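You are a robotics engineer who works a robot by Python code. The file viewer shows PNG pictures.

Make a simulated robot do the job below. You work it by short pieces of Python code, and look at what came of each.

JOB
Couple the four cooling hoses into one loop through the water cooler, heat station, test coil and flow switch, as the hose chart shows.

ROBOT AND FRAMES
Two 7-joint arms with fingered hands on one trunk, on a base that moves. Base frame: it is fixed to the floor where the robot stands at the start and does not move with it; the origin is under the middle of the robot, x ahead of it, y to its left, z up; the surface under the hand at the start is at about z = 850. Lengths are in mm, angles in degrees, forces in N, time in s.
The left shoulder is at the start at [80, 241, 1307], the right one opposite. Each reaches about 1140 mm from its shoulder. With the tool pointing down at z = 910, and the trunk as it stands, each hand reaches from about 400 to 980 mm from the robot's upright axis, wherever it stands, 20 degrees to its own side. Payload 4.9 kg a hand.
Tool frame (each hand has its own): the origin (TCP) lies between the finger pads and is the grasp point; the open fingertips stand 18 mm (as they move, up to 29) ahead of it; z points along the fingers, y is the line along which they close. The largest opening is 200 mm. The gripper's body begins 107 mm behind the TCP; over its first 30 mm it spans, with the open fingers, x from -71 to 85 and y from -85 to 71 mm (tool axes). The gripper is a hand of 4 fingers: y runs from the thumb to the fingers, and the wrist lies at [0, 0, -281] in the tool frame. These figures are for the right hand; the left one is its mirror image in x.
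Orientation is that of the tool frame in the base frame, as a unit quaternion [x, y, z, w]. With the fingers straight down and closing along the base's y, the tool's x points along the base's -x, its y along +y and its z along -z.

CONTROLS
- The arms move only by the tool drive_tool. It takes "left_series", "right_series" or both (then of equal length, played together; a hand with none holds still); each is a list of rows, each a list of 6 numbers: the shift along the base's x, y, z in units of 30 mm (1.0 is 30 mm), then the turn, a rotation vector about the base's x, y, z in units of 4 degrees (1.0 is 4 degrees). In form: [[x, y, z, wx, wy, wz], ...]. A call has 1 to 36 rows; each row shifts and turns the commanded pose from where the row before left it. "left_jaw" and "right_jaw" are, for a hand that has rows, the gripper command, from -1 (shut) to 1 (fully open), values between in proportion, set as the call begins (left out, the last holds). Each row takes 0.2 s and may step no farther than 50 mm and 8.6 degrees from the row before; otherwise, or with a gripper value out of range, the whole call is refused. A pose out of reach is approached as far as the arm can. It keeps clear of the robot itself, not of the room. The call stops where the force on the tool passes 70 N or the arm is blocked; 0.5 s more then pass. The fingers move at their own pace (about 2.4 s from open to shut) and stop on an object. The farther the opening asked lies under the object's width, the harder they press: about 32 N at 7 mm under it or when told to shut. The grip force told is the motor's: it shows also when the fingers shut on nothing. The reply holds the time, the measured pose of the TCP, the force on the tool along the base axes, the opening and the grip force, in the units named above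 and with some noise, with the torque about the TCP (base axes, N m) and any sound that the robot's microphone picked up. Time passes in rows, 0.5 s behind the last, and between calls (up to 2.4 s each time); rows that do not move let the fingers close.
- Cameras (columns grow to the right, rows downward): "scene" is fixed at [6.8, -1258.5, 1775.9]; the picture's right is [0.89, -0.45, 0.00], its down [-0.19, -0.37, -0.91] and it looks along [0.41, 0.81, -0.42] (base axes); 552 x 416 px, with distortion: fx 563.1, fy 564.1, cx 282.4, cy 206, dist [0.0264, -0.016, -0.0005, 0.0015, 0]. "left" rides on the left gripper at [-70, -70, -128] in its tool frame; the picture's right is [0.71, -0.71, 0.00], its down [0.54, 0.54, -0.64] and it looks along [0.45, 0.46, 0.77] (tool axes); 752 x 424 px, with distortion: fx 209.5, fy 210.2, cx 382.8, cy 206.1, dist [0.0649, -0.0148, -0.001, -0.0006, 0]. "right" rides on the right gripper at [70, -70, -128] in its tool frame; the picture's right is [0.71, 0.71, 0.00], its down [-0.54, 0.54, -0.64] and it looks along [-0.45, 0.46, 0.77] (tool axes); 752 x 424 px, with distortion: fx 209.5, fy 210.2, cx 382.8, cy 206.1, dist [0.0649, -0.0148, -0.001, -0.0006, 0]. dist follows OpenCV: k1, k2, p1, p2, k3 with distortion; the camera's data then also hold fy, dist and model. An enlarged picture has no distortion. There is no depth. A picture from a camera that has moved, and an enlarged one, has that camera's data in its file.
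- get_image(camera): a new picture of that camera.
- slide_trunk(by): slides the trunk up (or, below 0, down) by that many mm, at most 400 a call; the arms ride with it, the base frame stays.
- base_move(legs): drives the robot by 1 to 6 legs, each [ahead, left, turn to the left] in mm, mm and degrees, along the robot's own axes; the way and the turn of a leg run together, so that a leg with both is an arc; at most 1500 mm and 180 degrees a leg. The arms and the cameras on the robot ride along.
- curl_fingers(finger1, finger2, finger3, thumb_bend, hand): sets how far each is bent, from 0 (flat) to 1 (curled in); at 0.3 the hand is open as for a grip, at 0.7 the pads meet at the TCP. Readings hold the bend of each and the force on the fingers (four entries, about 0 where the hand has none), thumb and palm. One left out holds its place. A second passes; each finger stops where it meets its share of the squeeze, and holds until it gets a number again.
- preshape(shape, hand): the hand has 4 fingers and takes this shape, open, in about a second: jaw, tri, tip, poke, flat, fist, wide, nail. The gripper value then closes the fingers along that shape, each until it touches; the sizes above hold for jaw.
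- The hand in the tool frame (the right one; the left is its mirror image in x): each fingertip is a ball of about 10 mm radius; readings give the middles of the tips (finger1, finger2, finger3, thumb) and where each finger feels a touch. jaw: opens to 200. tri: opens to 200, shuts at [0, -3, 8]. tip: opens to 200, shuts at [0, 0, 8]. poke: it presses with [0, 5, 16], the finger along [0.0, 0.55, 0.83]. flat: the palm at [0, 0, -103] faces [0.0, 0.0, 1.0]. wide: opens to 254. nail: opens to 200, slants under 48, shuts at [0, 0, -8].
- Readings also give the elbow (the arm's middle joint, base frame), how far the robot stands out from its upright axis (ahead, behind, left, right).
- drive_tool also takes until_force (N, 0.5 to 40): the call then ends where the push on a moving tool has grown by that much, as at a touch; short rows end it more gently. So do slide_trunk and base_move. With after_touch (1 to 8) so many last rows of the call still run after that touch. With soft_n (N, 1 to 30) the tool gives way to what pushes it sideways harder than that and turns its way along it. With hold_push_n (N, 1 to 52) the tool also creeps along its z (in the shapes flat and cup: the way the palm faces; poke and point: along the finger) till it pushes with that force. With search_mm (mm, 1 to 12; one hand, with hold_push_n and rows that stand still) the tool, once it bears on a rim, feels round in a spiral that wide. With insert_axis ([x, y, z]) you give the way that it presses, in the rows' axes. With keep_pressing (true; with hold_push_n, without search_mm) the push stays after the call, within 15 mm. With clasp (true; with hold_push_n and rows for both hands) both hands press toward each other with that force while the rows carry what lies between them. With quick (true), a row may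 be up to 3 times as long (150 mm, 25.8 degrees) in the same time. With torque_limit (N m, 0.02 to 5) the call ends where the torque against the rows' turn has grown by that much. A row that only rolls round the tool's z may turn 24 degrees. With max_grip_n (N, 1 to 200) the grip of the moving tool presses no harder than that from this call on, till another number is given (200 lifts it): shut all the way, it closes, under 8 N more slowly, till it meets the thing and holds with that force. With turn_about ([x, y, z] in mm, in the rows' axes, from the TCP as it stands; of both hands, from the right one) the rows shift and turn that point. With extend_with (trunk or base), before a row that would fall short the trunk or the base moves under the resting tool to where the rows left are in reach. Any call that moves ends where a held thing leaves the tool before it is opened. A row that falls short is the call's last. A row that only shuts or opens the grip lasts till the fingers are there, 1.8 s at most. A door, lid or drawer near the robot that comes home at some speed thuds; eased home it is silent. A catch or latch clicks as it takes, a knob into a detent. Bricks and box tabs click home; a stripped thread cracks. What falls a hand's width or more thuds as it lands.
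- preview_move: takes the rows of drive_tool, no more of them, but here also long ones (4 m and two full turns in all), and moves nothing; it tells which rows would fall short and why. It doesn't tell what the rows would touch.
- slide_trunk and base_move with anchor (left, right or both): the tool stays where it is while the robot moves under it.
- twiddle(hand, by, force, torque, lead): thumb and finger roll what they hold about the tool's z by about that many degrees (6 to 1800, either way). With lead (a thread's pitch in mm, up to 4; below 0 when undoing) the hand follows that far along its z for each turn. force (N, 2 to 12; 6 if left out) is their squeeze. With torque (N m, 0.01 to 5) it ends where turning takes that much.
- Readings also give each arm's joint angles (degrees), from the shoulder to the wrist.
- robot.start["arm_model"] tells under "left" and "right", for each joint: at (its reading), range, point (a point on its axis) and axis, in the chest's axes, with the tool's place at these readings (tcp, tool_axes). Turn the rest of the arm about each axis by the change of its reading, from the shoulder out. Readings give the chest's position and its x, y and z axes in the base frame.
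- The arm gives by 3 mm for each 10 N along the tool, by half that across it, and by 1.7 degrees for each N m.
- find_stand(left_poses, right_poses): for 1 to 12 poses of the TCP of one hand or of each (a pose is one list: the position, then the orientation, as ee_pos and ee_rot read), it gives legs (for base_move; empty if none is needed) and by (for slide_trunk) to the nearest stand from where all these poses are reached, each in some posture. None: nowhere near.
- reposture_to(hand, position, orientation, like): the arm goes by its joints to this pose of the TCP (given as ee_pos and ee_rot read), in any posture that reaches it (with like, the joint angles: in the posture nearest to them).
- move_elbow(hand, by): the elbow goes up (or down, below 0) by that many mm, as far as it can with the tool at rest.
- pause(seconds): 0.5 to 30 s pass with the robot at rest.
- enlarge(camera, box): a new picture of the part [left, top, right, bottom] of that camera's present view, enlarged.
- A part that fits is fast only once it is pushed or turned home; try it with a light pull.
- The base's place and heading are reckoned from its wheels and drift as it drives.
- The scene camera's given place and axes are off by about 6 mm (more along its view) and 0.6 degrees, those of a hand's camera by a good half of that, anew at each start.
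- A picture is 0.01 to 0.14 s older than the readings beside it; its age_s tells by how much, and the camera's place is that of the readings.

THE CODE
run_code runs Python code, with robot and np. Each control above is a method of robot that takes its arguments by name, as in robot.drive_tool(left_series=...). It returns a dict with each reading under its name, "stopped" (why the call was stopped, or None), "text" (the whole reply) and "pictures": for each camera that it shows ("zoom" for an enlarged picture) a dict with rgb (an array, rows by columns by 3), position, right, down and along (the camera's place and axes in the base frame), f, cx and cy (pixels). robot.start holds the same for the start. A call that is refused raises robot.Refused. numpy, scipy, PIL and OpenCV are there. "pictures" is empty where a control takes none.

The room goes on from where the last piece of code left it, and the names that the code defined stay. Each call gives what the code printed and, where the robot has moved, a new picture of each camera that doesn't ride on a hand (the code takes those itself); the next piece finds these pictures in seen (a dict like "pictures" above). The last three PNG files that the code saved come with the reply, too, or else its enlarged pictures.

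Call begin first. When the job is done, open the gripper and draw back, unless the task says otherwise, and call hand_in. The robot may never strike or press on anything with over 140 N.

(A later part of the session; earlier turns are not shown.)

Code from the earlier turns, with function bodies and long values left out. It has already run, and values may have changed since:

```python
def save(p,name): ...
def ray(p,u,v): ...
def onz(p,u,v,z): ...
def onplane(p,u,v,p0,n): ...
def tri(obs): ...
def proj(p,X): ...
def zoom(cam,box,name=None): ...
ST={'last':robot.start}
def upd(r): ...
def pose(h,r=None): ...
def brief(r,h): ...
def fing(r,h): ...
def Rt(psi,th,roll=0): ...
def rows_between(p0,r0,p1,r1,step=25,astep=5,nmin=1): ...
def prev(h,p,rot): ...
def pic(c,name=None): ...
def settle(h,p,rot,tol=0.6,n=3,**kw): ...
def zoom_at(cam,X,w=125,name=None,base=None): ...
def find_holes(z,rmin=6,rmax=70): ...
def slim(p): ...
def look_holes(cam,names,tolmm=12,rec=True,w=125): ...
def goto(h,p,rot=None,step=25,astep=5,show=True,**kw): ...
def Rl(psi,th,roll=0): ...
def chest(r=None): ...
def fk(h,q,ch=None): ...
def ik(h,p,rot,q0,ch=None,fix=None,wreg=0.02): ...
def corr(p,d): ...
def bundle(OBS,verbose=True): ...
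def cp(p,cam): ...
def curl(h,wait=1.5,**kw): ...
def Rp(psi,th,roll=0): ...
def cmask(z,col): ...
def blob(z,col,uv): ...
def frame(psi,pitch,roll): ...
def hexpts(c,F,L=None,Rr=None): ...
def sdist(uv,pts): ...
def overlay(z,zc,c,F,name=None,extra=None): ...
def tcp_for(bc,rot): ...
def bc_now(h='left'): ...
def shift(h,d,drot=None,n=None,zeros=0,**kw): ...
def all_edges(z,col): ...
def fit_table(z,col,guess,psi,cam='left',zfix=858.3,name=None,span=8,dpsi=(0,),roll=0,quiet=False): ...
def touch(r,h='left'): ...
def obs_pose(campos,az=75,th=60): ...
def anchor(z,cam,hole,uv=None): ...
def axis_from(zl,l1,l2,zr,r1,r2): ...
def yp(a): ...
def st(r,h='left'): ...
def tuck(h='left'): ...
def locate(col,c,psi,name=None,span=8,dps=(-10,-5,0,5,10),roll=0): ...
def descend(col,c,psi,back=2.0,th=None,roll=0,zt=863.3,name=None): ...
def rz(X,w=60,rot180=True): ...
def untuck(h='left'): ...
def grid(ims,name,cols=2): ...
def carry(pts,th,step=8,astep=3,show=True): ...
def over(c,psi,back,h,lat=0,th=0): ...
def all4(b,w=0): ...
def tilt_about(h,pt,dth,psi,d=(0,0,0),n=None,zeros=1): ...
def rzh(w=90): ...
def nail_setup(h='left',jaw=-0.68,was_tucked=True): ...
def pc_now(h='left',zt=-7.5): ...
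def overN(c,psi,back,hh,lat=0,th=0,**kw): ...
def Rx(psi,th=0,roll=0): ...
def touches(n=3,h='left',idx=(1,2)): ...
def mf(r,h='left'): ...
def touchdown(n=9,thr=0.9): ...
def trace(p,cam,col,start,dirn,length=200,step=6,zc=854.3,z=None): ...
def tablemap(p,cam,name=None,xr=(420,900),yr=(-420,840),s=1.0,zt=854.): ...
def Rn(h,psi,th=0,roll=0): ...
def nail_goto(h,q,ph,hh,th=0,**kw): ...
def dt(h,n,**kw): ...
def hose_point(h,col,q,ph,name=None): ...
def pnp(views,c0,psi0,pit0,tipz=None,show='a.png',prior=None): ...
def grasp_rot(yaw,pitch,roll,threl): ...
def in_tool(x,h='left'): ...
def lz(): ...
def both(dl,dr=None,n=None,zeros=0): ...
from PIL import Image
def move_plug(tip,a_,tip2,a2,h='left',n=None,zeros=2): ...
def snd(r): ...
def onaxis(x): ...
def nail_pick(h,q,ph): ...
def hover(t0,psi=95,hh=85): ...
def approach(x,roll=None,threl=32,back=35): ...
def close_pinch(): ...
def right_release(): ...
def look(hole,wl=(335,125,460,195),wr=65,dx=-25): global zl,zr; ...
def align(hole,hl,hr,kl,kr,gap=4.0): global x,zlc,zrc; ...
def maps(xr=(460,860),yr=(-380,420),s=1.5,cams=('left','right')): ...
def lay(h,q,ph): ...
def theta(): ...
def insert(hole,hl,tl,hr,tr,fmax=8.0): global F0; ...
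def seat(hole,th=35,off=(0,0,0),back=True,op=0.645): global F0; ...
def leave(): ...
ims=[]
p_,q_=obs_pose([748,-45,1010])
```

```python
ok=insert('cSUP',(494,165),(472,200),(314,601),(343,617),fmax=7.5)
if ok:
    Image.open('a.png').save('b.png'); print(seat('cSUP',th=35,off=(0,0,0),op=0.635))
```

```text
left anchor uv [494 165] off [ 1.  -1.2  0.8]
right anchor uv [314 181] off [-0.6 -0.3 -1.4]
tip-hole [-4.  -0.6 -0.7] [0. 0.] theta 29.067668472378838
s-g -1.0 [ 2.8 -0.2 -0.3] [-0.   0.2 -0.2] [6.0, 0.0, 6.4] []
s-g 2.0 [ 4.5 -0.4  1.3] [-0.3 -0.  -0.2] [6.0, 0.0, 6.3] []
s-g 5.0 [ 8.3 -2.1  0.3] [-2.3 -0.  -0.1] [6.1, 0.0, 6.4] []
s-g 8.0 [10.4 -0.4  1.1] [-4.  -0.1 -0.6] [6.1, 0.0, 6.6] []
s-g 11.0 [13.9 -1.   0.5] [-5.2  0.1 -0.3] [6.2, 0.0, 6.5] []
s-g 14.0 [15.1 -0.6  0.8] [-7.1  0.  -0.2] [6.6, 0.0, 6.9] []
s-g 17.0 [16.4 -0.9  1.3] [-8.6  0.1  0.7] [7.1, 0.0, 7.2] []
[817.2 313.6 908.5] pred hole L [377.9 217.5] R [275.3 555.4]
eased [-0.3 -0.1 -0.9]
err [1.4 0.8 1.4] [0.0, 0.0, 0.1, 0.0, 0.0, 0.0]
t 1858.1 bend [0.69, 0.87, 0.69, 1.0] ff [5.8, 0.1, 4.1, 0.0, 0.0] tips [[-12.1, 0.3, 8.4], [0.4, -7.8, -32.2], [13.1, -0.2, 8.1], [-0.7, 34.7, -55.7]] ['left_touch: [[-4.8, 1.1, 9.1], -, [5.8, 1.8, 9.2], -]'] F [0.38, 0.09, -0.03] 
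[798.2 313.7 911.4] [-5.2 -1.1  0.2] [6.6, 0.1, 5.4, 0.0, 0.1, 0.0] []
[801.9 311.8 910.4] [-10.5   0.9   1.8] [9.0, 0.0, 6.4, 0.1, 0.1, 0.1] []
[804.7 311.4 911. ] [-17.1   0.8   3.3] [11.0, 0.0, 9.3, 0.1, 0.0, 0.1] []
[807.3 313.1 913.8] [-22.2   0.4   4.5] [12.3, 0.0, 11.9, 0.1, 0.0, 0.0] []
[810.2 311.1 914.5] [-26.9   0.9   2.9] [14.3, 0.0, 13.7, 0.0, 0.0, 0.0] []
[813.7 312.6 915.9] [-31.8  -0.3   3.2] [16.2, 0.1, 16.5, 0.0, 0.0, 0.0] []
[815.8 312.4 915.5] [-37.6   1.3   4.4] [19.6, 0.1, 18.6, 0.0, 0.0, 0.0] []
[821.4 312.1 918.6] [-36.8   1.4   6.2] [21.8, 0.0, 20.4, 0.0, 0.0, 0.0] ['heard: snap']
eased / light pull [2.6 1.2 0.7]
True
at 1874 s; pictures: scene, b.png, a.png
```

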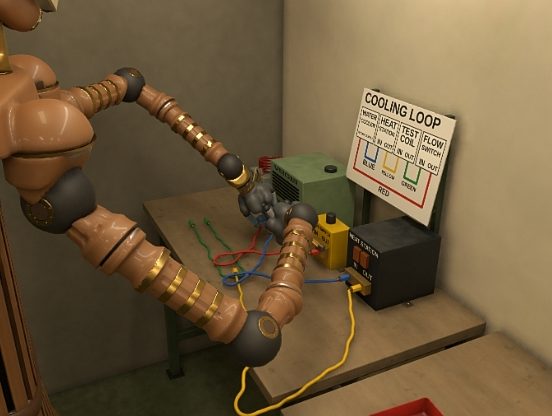

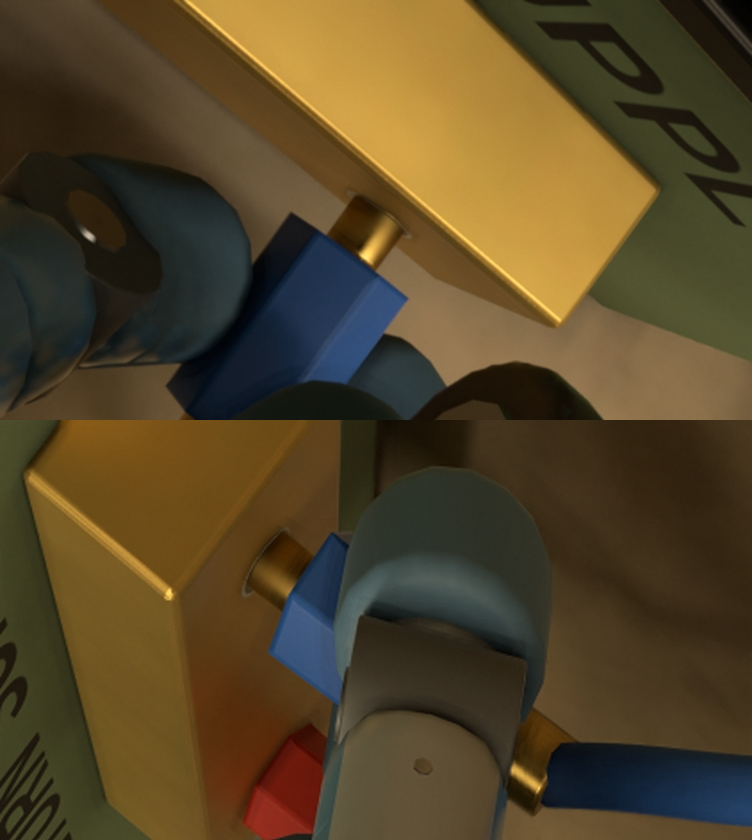

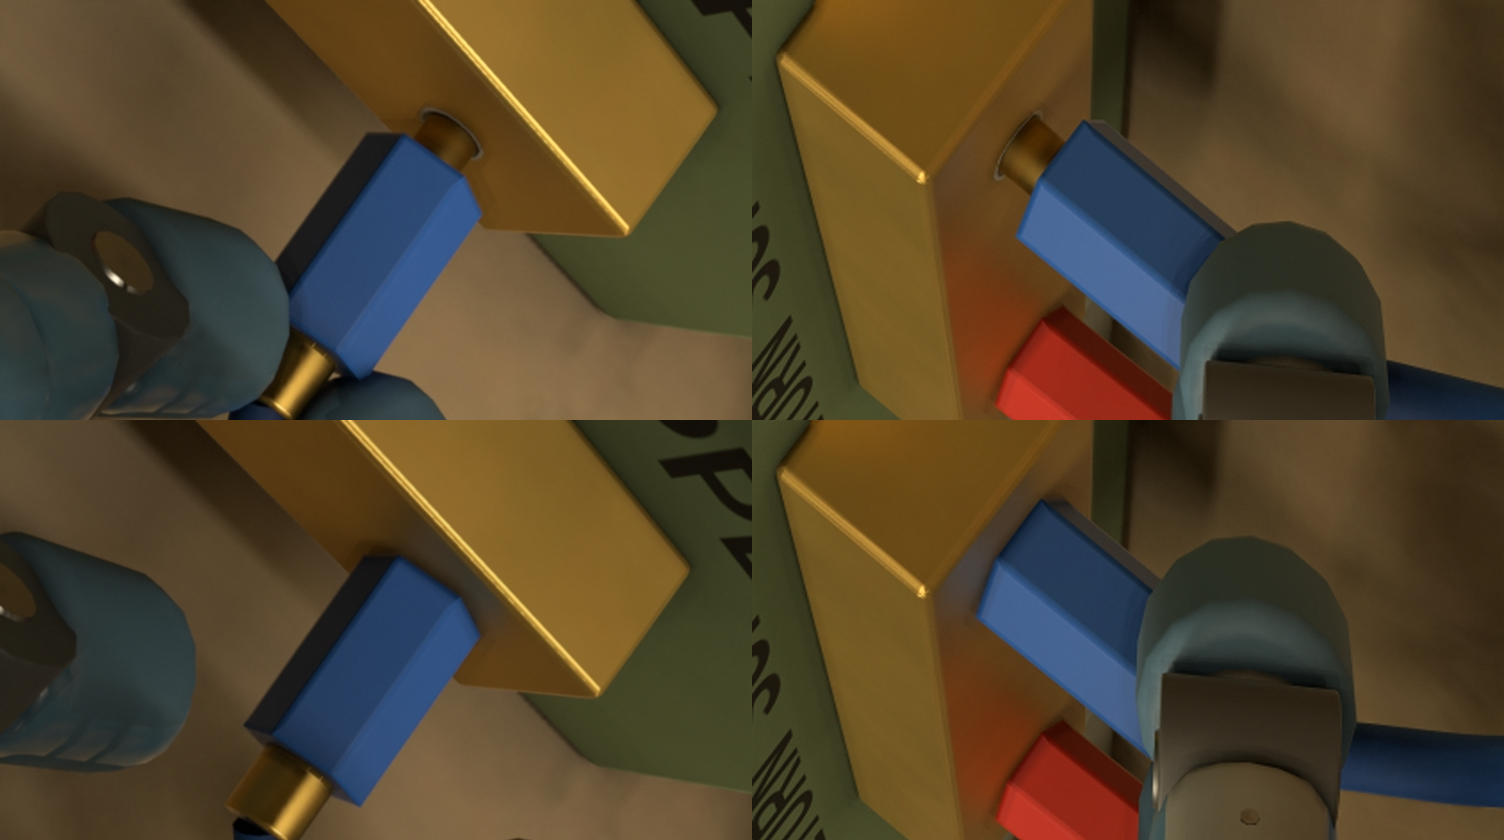

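```python
r=leave()
r=goto('left',[690,330,1070],Rp(90,0),step=20,astep=4,show=False)
r=goto('right',[620,-60,1060],Rt(80,10),step=20,astep=4,show=False)
r=upd(robot.preshape(shape='nail',hand='right')); r=dt('right',8,jaw=-0.74,max_grip_n=5)
r=goto('right',[570,-60,1040],Rt(85,0),step=20,astep=4,show=False)
ps=maps(xr=(440,860),yr=(-200,600)); zoom('scene',[170,200,370,350],'c.png')
```

```text
at 1893 s; pictures: scene, b.png, a.png, c.png
```

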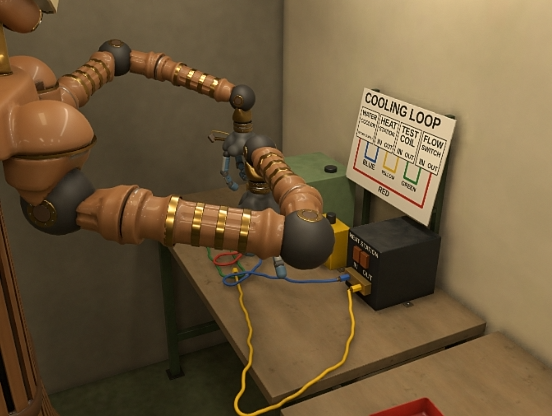

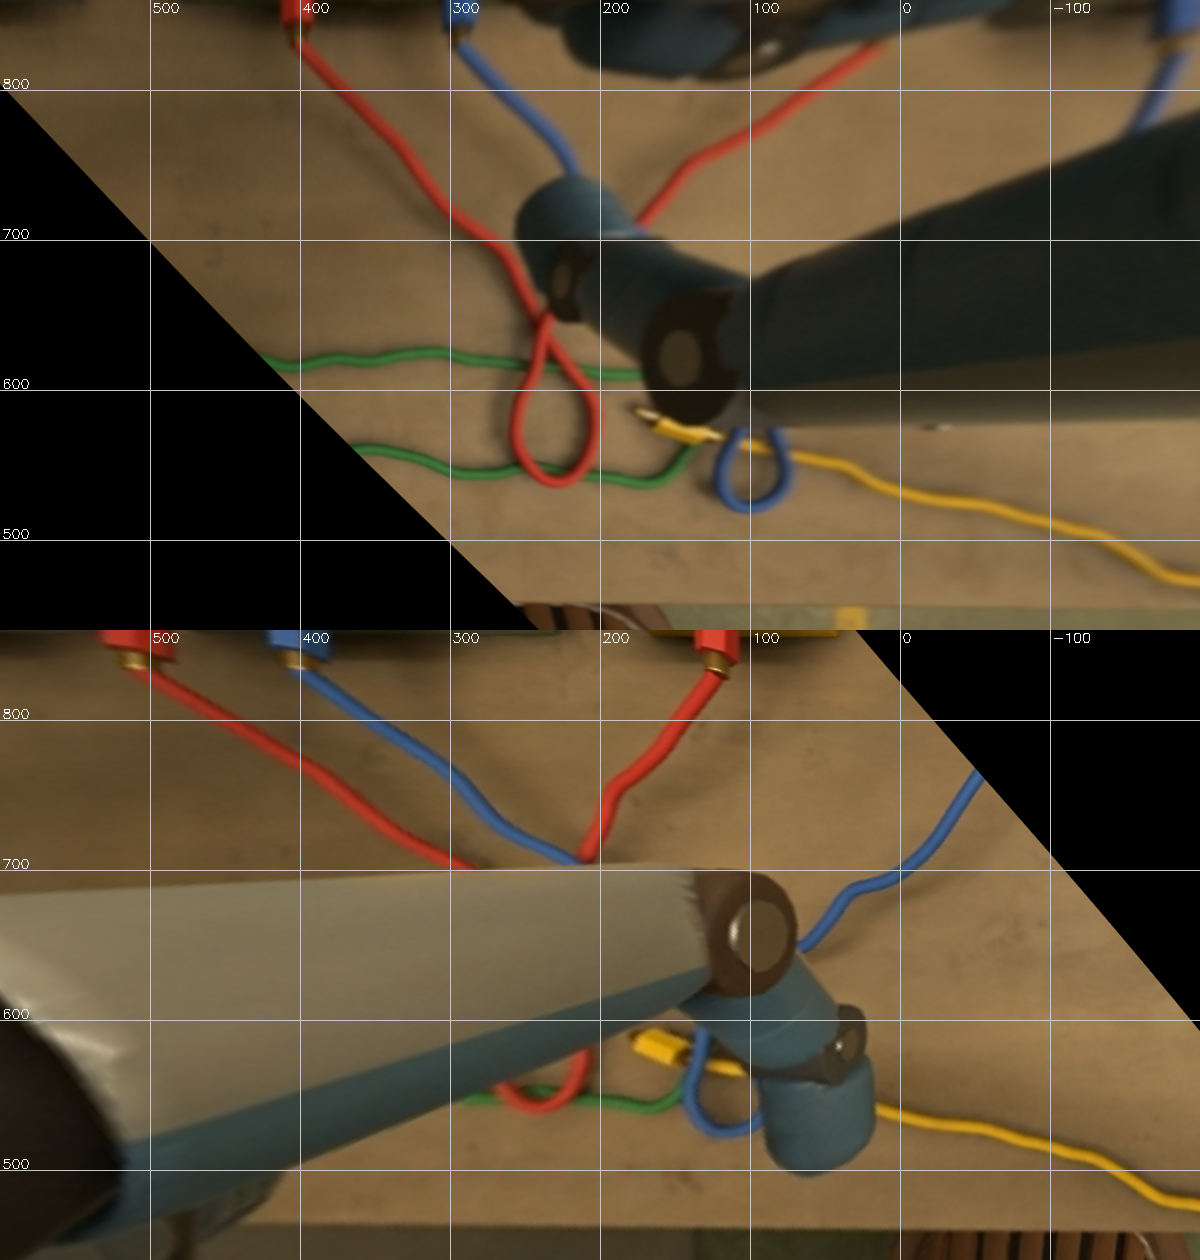

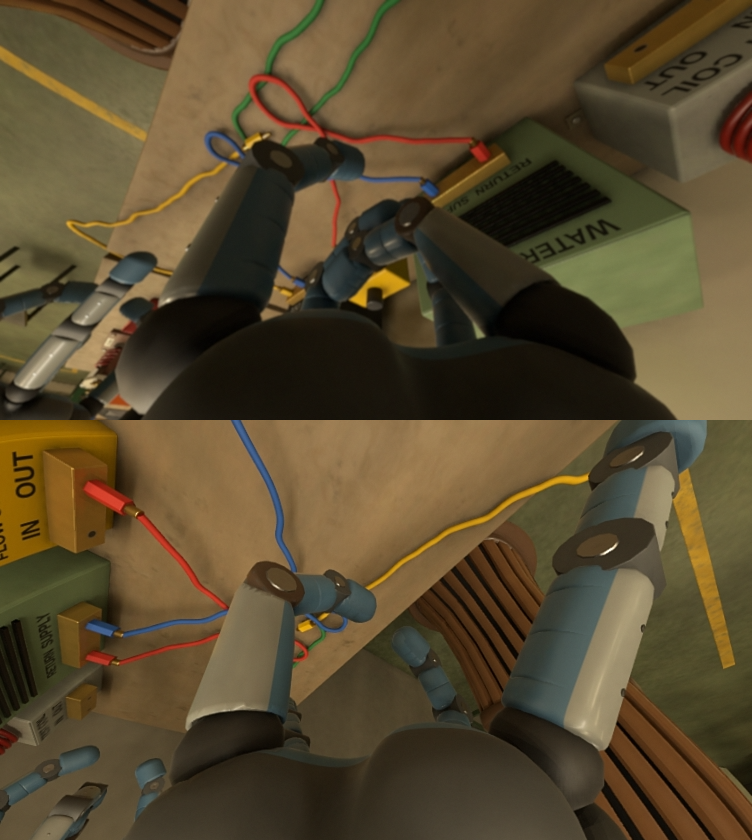

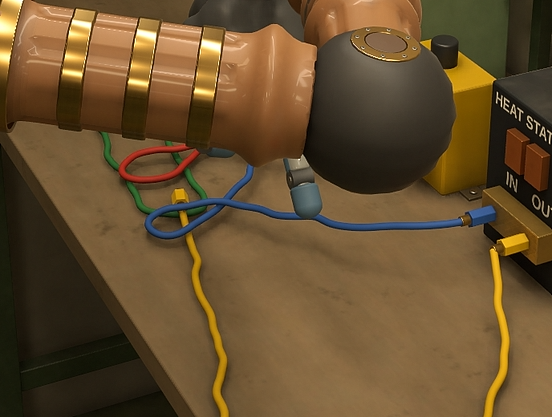

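```python
r=goto('left',[660,620,1070],Rp(92,-10),step=20,astep=4,show=True)
r=goto('right',[620,280,1000],Rt(100,0),step=20,astep=4,show=False)
r=nail_goto('right',[625,323],100,55,step=12); r=upd(robot.pause(seconds=0.5))
q=hose_point('right','green',np.array([626,323.]),90,name='z.png'); print(q)
r=nail_pick('right',q,100)
r=nail_goto('right',[635,315],102,70,10,step=8,astep=2)
r=nail_goto('right',[640,305],105,112,10,step=8,astep=2); r=upd(robot.pause(seconds=1)); st(r,'right')
r=goto('left',[665,540,1000],Rp(95,-10),step=15,astep=4,show=False); r=upd(robot.pause(seconds=0.6))
a=pic('left'); b=pic('right'); grid([a['rgb'],b['rgb']],'a.png',cols=1); zoom('scene',[160,170,320,290],'b.png')
```

```text
goto left pos [ 659.9  617.6 1071.4] err [-0.1 -2.4  1.4] aerr [-0.6  0.1  0.3] F [1.1, 0.1, -0.1] stop None elbow [238.9, 657.5, 1411.8] J [74.0, 97.8, -101.3, 80.0, 110.3, -79.1, -85.3] []
hose [[-8.0, -3.8, 7.9], [-4.0, -3.5, 7.6], [0.0, -3.1, 7.8], [4.0, -2.7, 7.5], [8.0, -2.2, 7.7]]
[629.1 323.  854.3]
pre [626.6 322.6 866. ] [ 0.2  0.2 -0.3]
press [627.3 322.2 858.7] [0.1 0.1 1.2]
press [627.6 322.2 859. ] [-0.1  0.4  3.2]
t 1913.4 bend [0.14, 0.74, 0.14, 0.65] ff [2.9, 0.0, 2.6, 0.0, 0.0] tips [[134.5, -0.1, -2.7], [-0.1, 11.6, -6.6], [-133.6, 0.5, -3.9], [-0.5, -9.7, -6.8]] ['right_touch: [[134.2, 0.4, 4.8], -, [-133.0, 0.6, 4.1], -]'] F [-0.05, 0.3, 3.97] 
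t 1915.6 bend [0.22, 0.74, 0.22, 0.65] ff [0.1, 0.1, 0.1, 0.0, 0.0] tips [[120.1, -0.8, 2.5], [-0.1, 11.6, -6.6], [-121.1, -0.2, 3.8], [-0.5, -9.7, -6.8]] [] F [-0.21, -1.46, -0.77] 
t 1920.0 bend [0.22, 0.74, 0.22, 0.65] ff [0.1, 0.1, 0.0, 0.1, 0.0] tips [[120.1, -0.8, 2.5], [-0.1, 11.6, -6.6], [-121.1, -0.2, 3.8], [-0.5, -9.7, -6.8]] [] F [-0.19, 0.16, -1.38]
at 1923 s; pictures: scene, z.png, a.png, b.png
```

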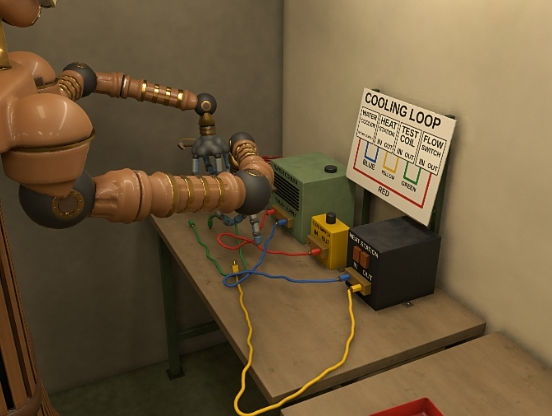

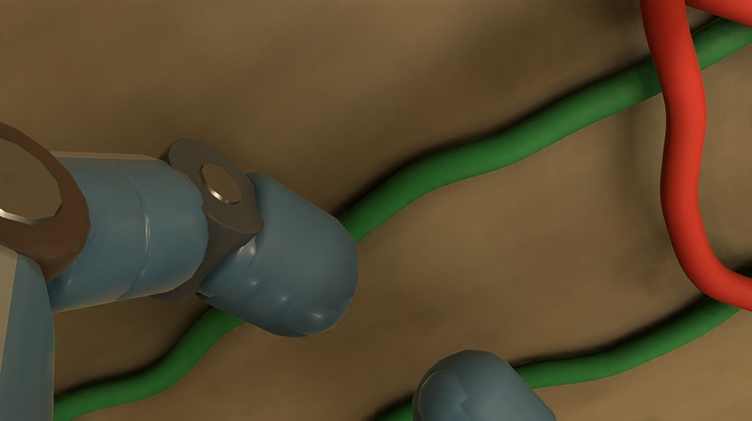

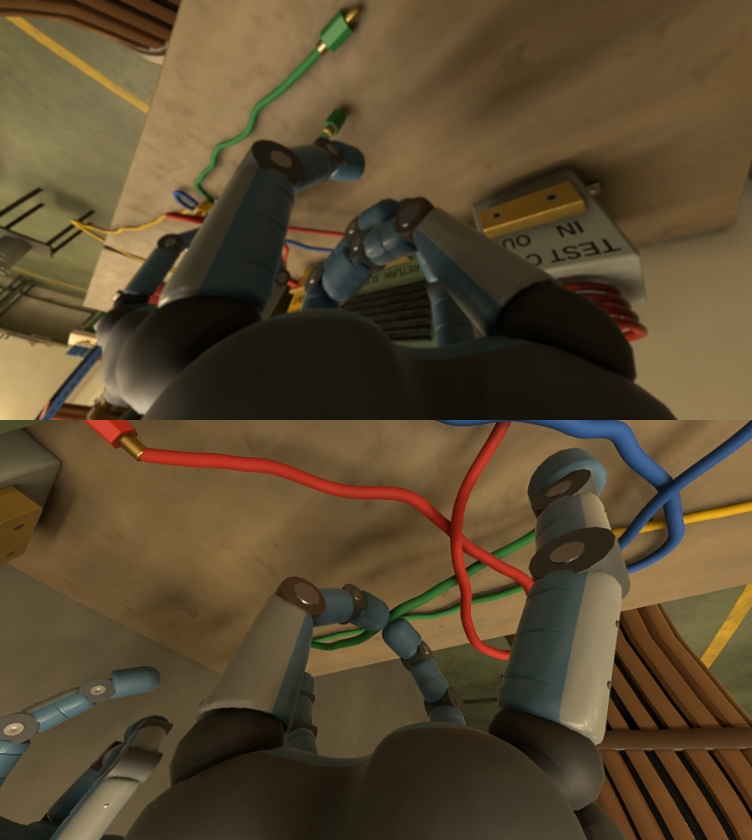

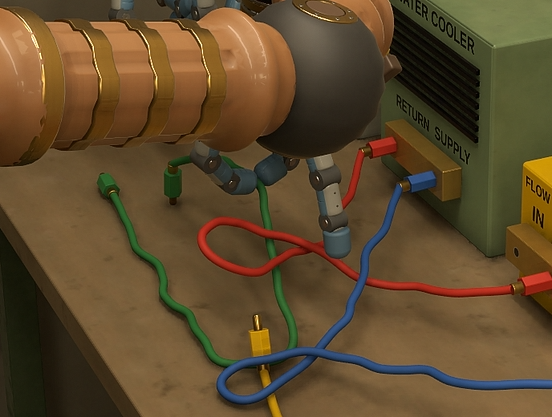

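```python
r=nail_goto('right',[640,300],105,100,10,step=4,astep=2)
r=nail_goto('right',[640,272],105,82,10,step=4,astep=2); r=upd(robot.pause(seconds=0.6))
r=curl('right',2,finger3=0.5); st(r,'right')
r=hover(np.array([640,490,852.5]),95,95)
a=pic('left','c.png'); zl=zoom_at('left',[632,465,872],w=150,name='a.png')
```

```text
t 1930.4 bend [0.22, 0.74, 0.34, 0.65] ff [0.0, 0.0, 0.1, 0.0, 0.0] tips [[120.1, -0.8, 2.5], [-0.7, 11.0, -5.9], [-98.3, 0.2, 13.3], [-0.5, -9.7, -6.8]] [] F [0.01, 1.38, -0.35]
at 1934 s; pictures: scene, c.png, a.png
```

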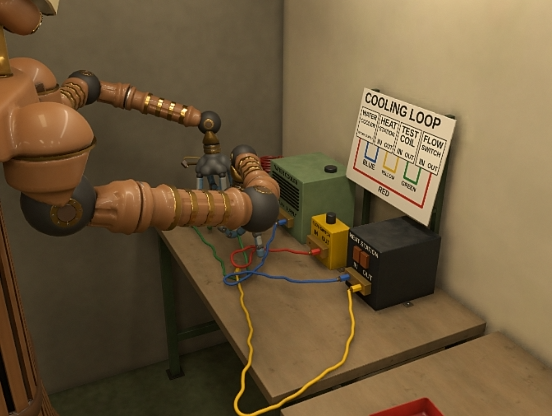

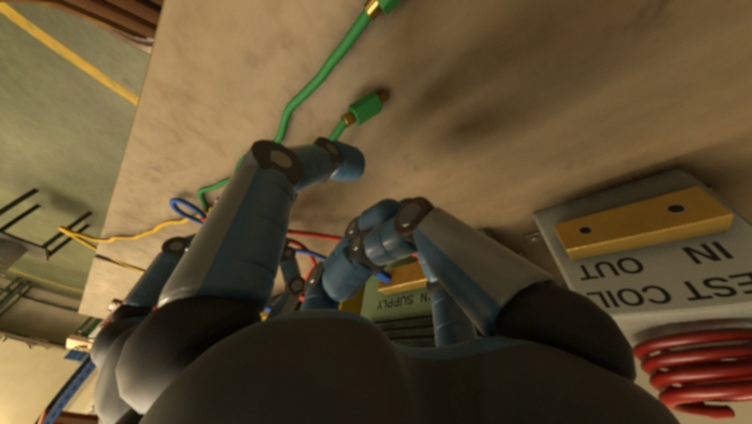

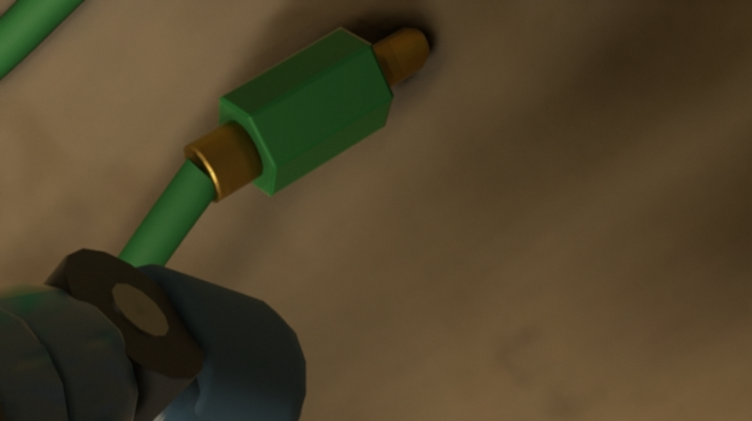

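```python
x=pnp([(zl,cp(zl,'left'),dict(front=[None,(341,28),(372,44),(392,93),(386,124)],rear=[(220,124),(222,97),(251,115),(275,167),(271,195)],tip=(419,45),joint=(201,173)))],np.array([620,470,872.]),65,-45,tipz=852.5,show='b.png')
p0,r0=pose('right'); print(p0,[ (p0+r0.apply(t)).round() for t in ST['last']['right_fingertips']])
if -59<x[4]<-30: G,z1,z2=approach(x)
```

```text
pose c [612.5 467.1 870.1] yaw 65.9 pitch -44.0 roll -15.4 rms 1.8 tip [620.7 485.5 850.7]
[638.2 272.2 924.4] [array([669., 159., 901.]), array([628., 269., 930.]), array([613., 368., 928.]), array([648., 274., 931.])]
roll 14.631181038205995 toolz [-0.3 -0.1 -1. ]
t 1940.9 bend [0.63, 0.87, 0.63, 1.0] ff [0.0, 0.0, 0.1, 0.0, 0.0] tips [[-28.1, -0.5, 8.0], [0.4, -8.3, -32.2], [28.3, -0.2, 7.4], [0.9, 34.4, -55.8]] [] F [-0.11, 0.08, -0.11] 
err [-0.8 -0.6 -0.8]
at 1941 s; pictures: scene, b.png, a.png
```

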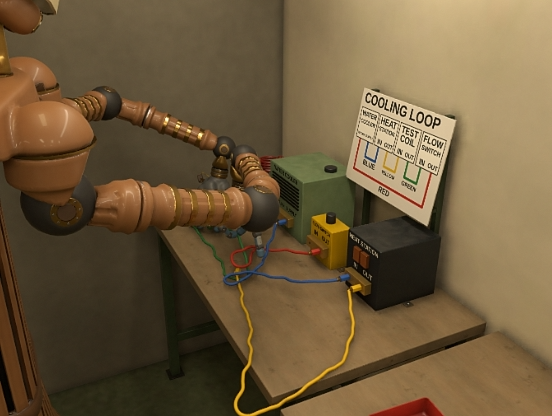

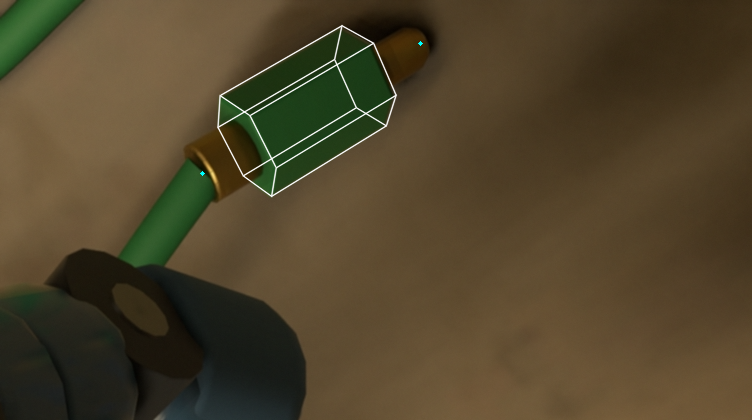

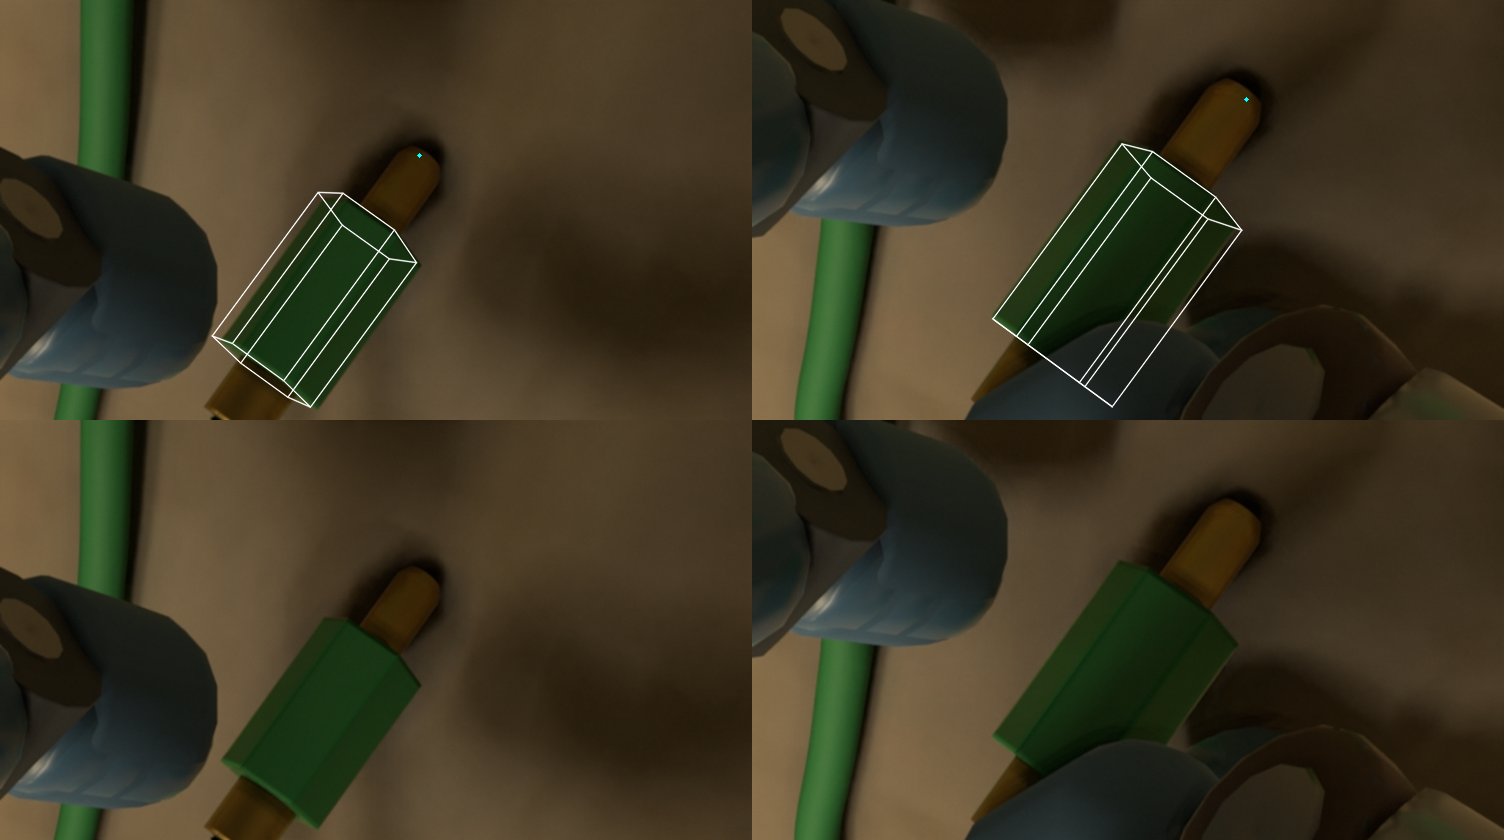

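```python
r=close_pinch(); z3=zoom('left',[325,145,450,215])
r=shift('left',[0,5,25],n=4,zeros=1); st(r)
assert r['left_finger forces'][0]>3
r=shift('right',[0,0,-12],n=2,zeros=1); r=curl('right',2,finger2=0.5,thumb_bend=0.5); st(r,'right')
r=shift('right',[0,-10,70],n=7,zeros=1); b2=pic('right')
r=goto('right',[620,-100,1080],Rt(85,10),step=20,show=False); r=upd(robot.preshape(shape='fist',hand='right'))
p_,q_=obs_pose([700,-400,1130],az=75,th=50); r=goto('right',p_,q_,step=20,astep=4)
grid([z3['rgb'],b2['rgb'],zoom('scene',[160,170,360,320])['rgb'],pic('right')['rgb']],'a.png'); st(r)
```

```text
t 1944.4 bend [0.67, 0.87, 0.67, 1.0] ff [6.6, 0.1, 6.9, 0.0, 0.0] tips [[-16.1, 0.2, 8.6], [0.8, -8.5, -31.7], [16.0, 0.1, 9.3], [-0.7, 33.8, -55.9]] ['left_touch: [[-7.8, 0.3, 9.1], -, [7.7, 0.4, 9.5], -]'] F [0.03, -0.44, 0.0] 
t 1946.3 bend [0.67, 0.87, 0.66, 1.0] ff [6.6, 0.0, 6.5, 0.0, 0.0] tips [[-15.0, 0.8, 9.7], [1.1, -8.5, -30.8], [15.7, 0.6, 9.9], [-0.7, 33.8, -55.9]] ['left_touch: [[-8.3, -0.1, 9.9], -, [9.5, -0.1, 9.7], -]'] F [-0.26, -0.19, 1.19] 
t 1947.5 bend [0.67, 0.87, 0.66, 1.0] ff [6.3, 0.0, 6.5, 0.1, 0.0] tips [[-15.0, 0.8, 9.7], [1.0, -7.8, -32.0], [15.7, 0.6, 9.9], [-0.4, 35.2, -56.1]] ['left_touch: [[-8.0, 0.2, 10.3], -, [9.3, -0.8, 9.6], -]'] F [-0.2, -0.1, 0.3] 
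t 1951.6 bend [0.22, 0.57, 0.34, 0.54] ff [0.1, 0.0, 0.0, 0.0, 0.1] tips [[120.1, -0.8, 2.5], [-0.3, 43.0, 7.0], [-98.3, 0.2, 13.3], [0.6, -41.1, 3.1]] [] F [-0.05, -0.14, -0.01] 
goto right pos [ 669.6 -243.9 1097.7] err [ 0.2 -0.2 -3.6] aerr [ 0.1 -0.   0. ] F [-0.4, 0.5, -0.4] stop None elbow [246.7, -577.6, 1116.7] J [69.4, 55.7, -69.9, 107.8, 96.5, -80.8, -134.3] []
t 1962.2 bend [0.67, 0.87, 0.66, 1.0] ff [6.6, 0.1, 6.5, 0.1, 0.1] tips [[-15.0, 0.8, 9.7], [0.9, -8.6, -31.4], [15.7, 0.6, 9.9], [0.9, 35.2, -56.2]] ['left_touch: [[-8.3, 0.2, 9.5], -, [9.0, -0.3, 9.5], -]'] F [0.6, -0.1, 0.1]
at 1962 s; pictures: scene, a.png
```

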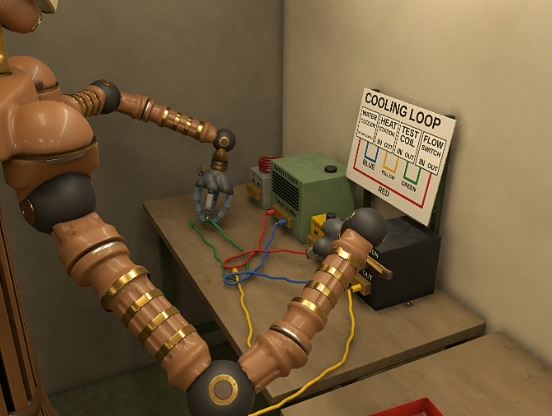

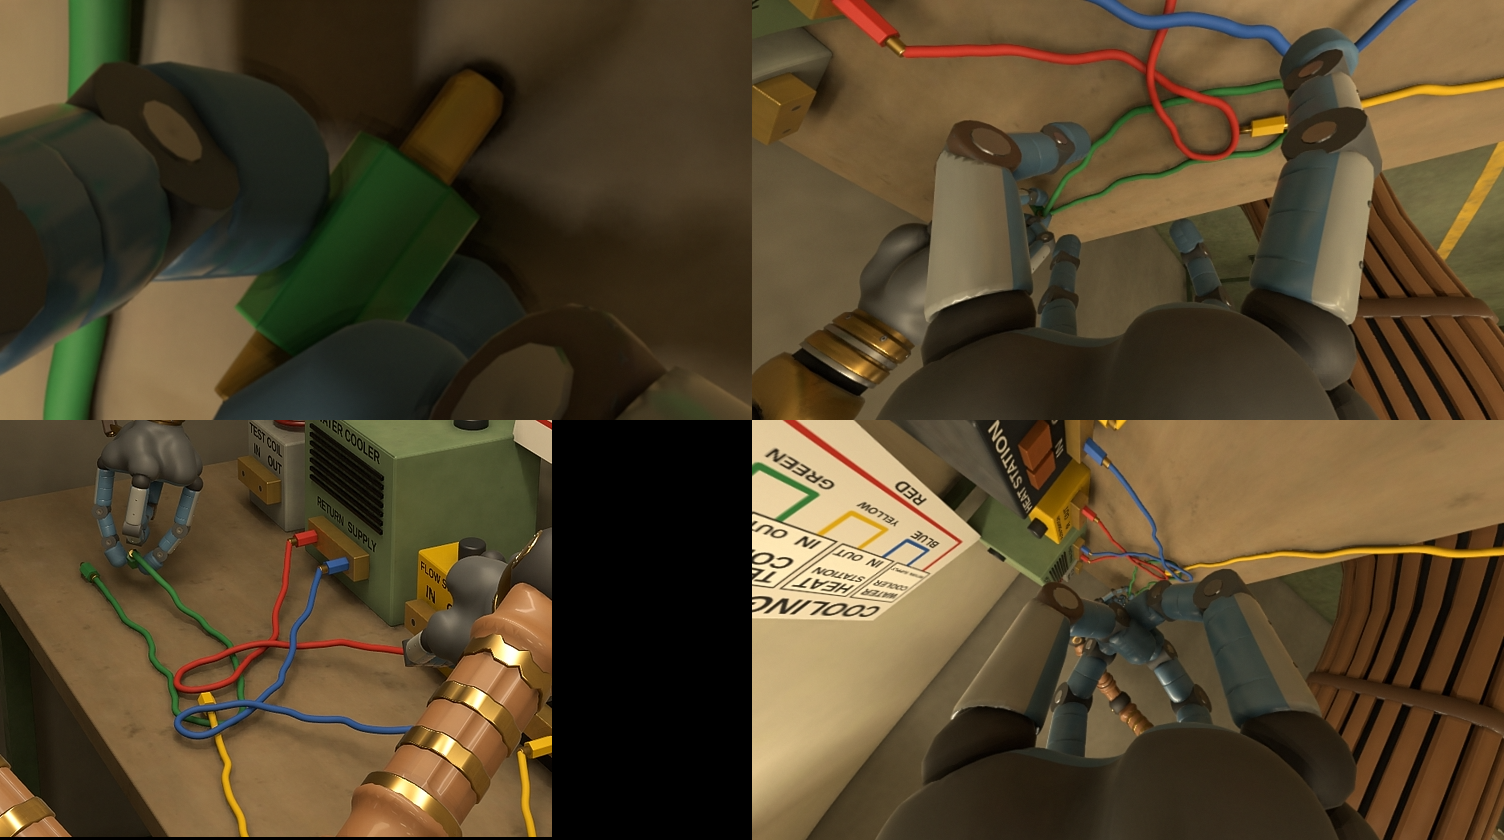

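```python
r=shift('left',[15,25,40],n=5,zeros=0)
ims=[]
for P in [(680,560,945,50),(745,470,965,20),(745,350,985,0),(745,220,985,-10)]:
    r=carry([P],31,step=8,astep=3,show=False); r=upd(robot.pause(seconds=0.5)); print(mf(r),r['left_finger forces'][:3]); ims.append(zoom('scene',[160,180,360,330])['rgb'])
    if np.linalg.norm(mf(r))>3: break
grid(ims,'a.png')
```

```text
[-0.3 -0.5 -0.5] [6.5, 0.0, 6.8]
[ 0.6  0.6 -0.4] [6.7, 0.1, 6.5]
[ 0.3 -0.1  0.3] [6.8, 0.0, 6.6]
[0.5 0.1 0. ] [6.7, 0.0, 6.6]
at 1981 s; pictures: scene, a.png
```

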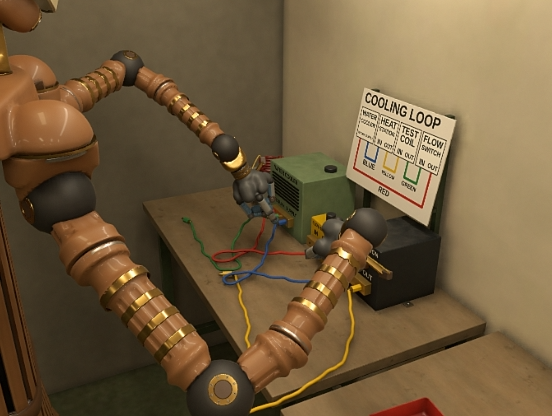

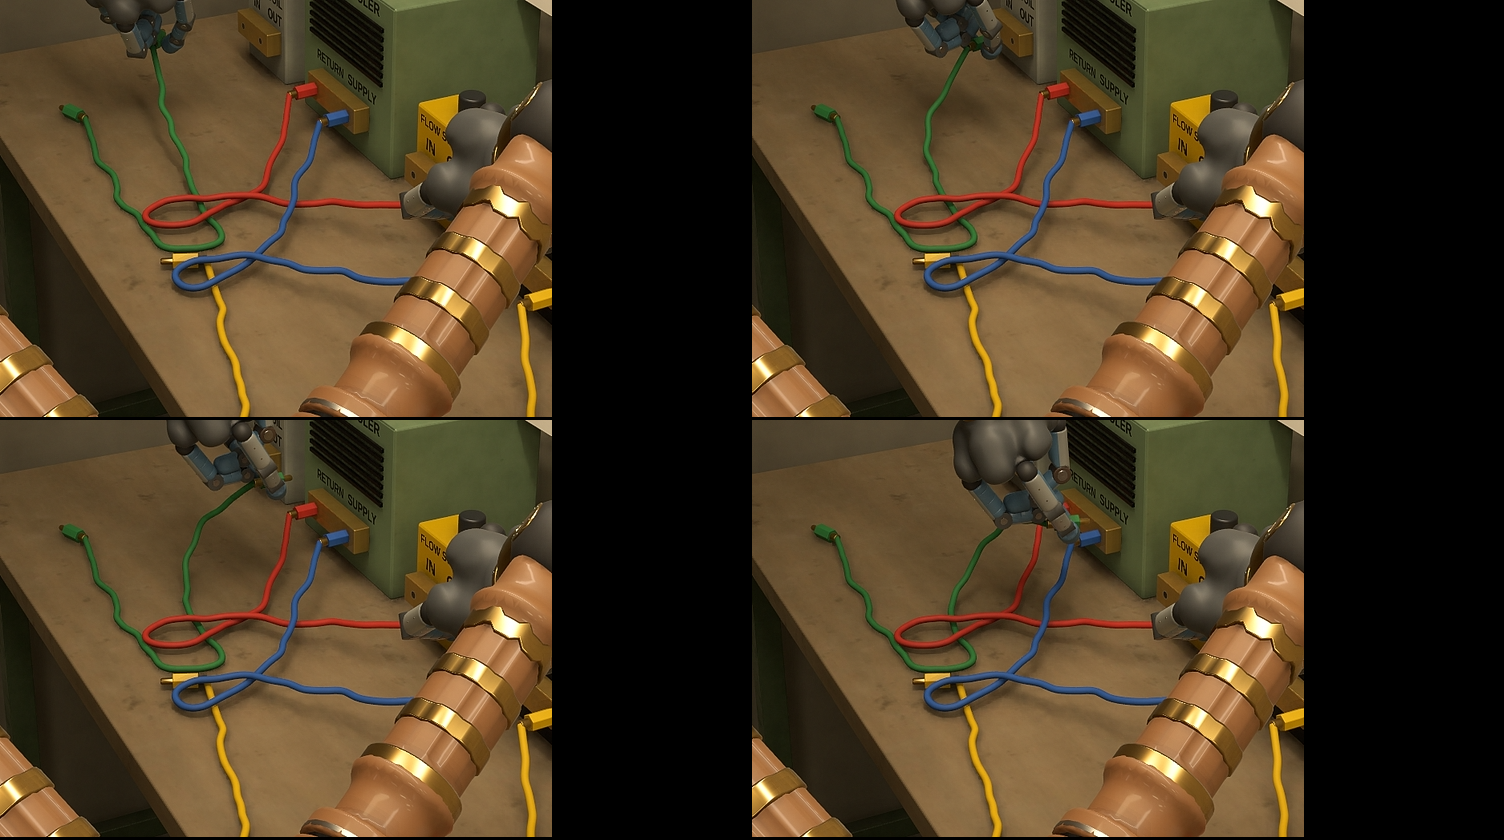

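```python
r=carry([(755,150,965,-5),(768,137,925,0.7)],31,step=8,astep=3); print(mf(r))
p_,q_=obs_pose([750,-220,1025]); r=goto('right',p_,q_,step=20,astep=4)
r=carry([(787,137,910,0.7)],31,step=8,astep=3); r=upd(robot.pause(seconds=0.6)); print(mf(r))
look('fIN'); zoom('scene',[160,180,360,330],'b.png')
```

```text
t 1983.8 bend [0.67, 0.87, 0.66, 1.0] ff [6.6, 0.1, 6.6, 0.1, 0.0] tips [[-15.0, 0.8, 9.7], [0.2, -7.9, -32.0], [16.4, 0.0, 10.8], [-0.2, 35.0, -56.1]] ['left_touch: [[-8.1, -0.1, 10.2], -, [9.1, -0.4, 9.8], -]'] F [1.0, 0.6, -0.4] 
t 1985.4 bend [0.67, 0.87, 0.66, 1.0] ff [6.3, 0.1, 6.7, 0.0, 0.0] tips [[-15.0, 0.8, 9.7], [0.8, -8.2, -30.5], [16.4, 0.0, 10.8], [-0.2, 35.0, -56.1]] ['left_touch: [[-8.0, -0.1, 9.5], -, [9.0, 0.6, 9.9], -]'] F [0.4, -0.6, -0.6] 
[ 0.4 -0.6 -0.6]
goto right pos [ 718.9  -60.  1022.6] err [-1.2  1.   1. ] aerr [ 0.4 -0.2 -0.2] F [0.4, 0.6, 0.2] stop None elbow [296.7, -485.7, 1050.0] J [55.3, 45.1, -74.5, 102.6, 86.7, -63.7, -134.8] []
t 1989.9 bend [0.67, 0.87, 0.66, 1.0] ff [6.5, 0.1, 6.7, 0.0, 0.1] tips [[-15.0, 0.8, 9.7], [0.8, -8.2, -30.5], [16.4, 0.0, 10.8], [-0.2, 35.0, -56.1]] ['left_touch: [[-7.8, 0.5, 10.2], -, [9.0, 0.1, 10.1], -]'] F [0.3, -0.3, -0.2] 
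[ 0.1 -0.6  0.1]
[787.3 137.9 909.3] pred hole L [512.9  95.2] R [253.9 528.5]
at 1990 s; pictures: scene, a.png, b.png
```

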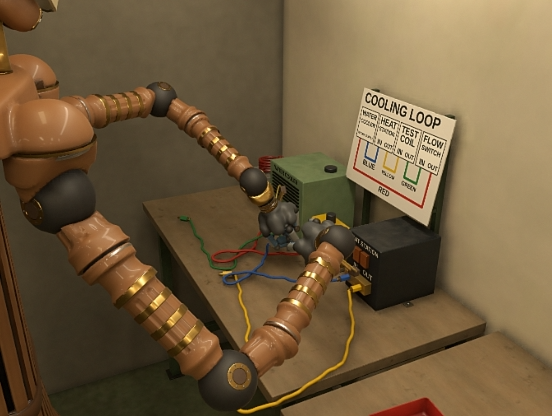

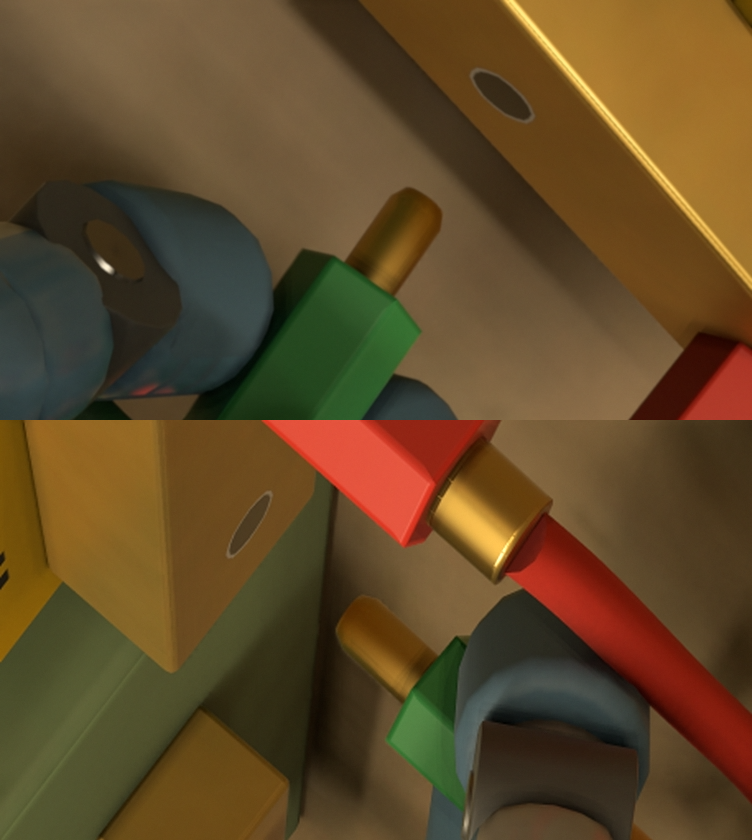

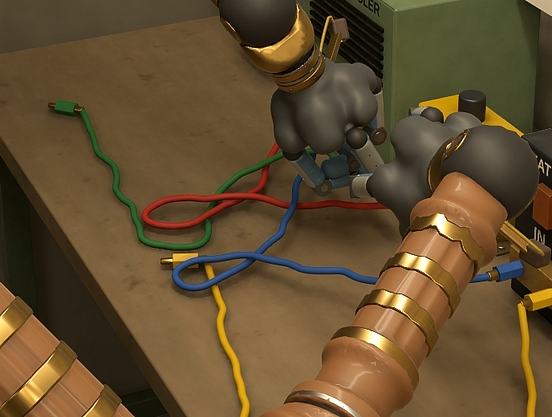

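```python
align('fIN',(502,96),(249,524),dict(front=[(304,249),(334,256),(393,298),(421,333)],tip=(420,204)),dict(tip=(352,613),c1=[(474,637),(456,637),(405,702),(388,740)]))
```

```text
left anchor uv [502  96] off [ 0.9 -0.8  0.7]
right anchor uv [249 104] off [-0.8  0.2 -0. ]
pose c [790.8 135.6 910.9] yaw 1.1 pitch -2.4 roll 27.6 rms 2.6 tip [818.7 136.2 909.7]
pinch along -3.3  lateral(tool x) -2.4  above axis -1.7  threl 33.3 yawrel 0.6
tip-hole [-17.3  -0.5  -0. ]
t 1991.9 bend [0.67, 0.87, 0.66, 1.0] ff [6.6, 0.1, 6.6, 0.1, 0.1] tips [[-15.0, 0.8, 9.7], [0.4, -7.8, -32.4], [16.4, 0.0, 10.8], [-0.2, 35.0, -56.1]] ['left_touch: [[-8.0, 0.6, 10.7], -, [8.9, 0.2, 9.6], -]'] F [0.37, -0.2, 0.08] 
[800.  136.4 908.1] pred hole L [489.  174.7] R [324.7 598.8]
at 1992 s; pictures: scene, b.png, a.png
```

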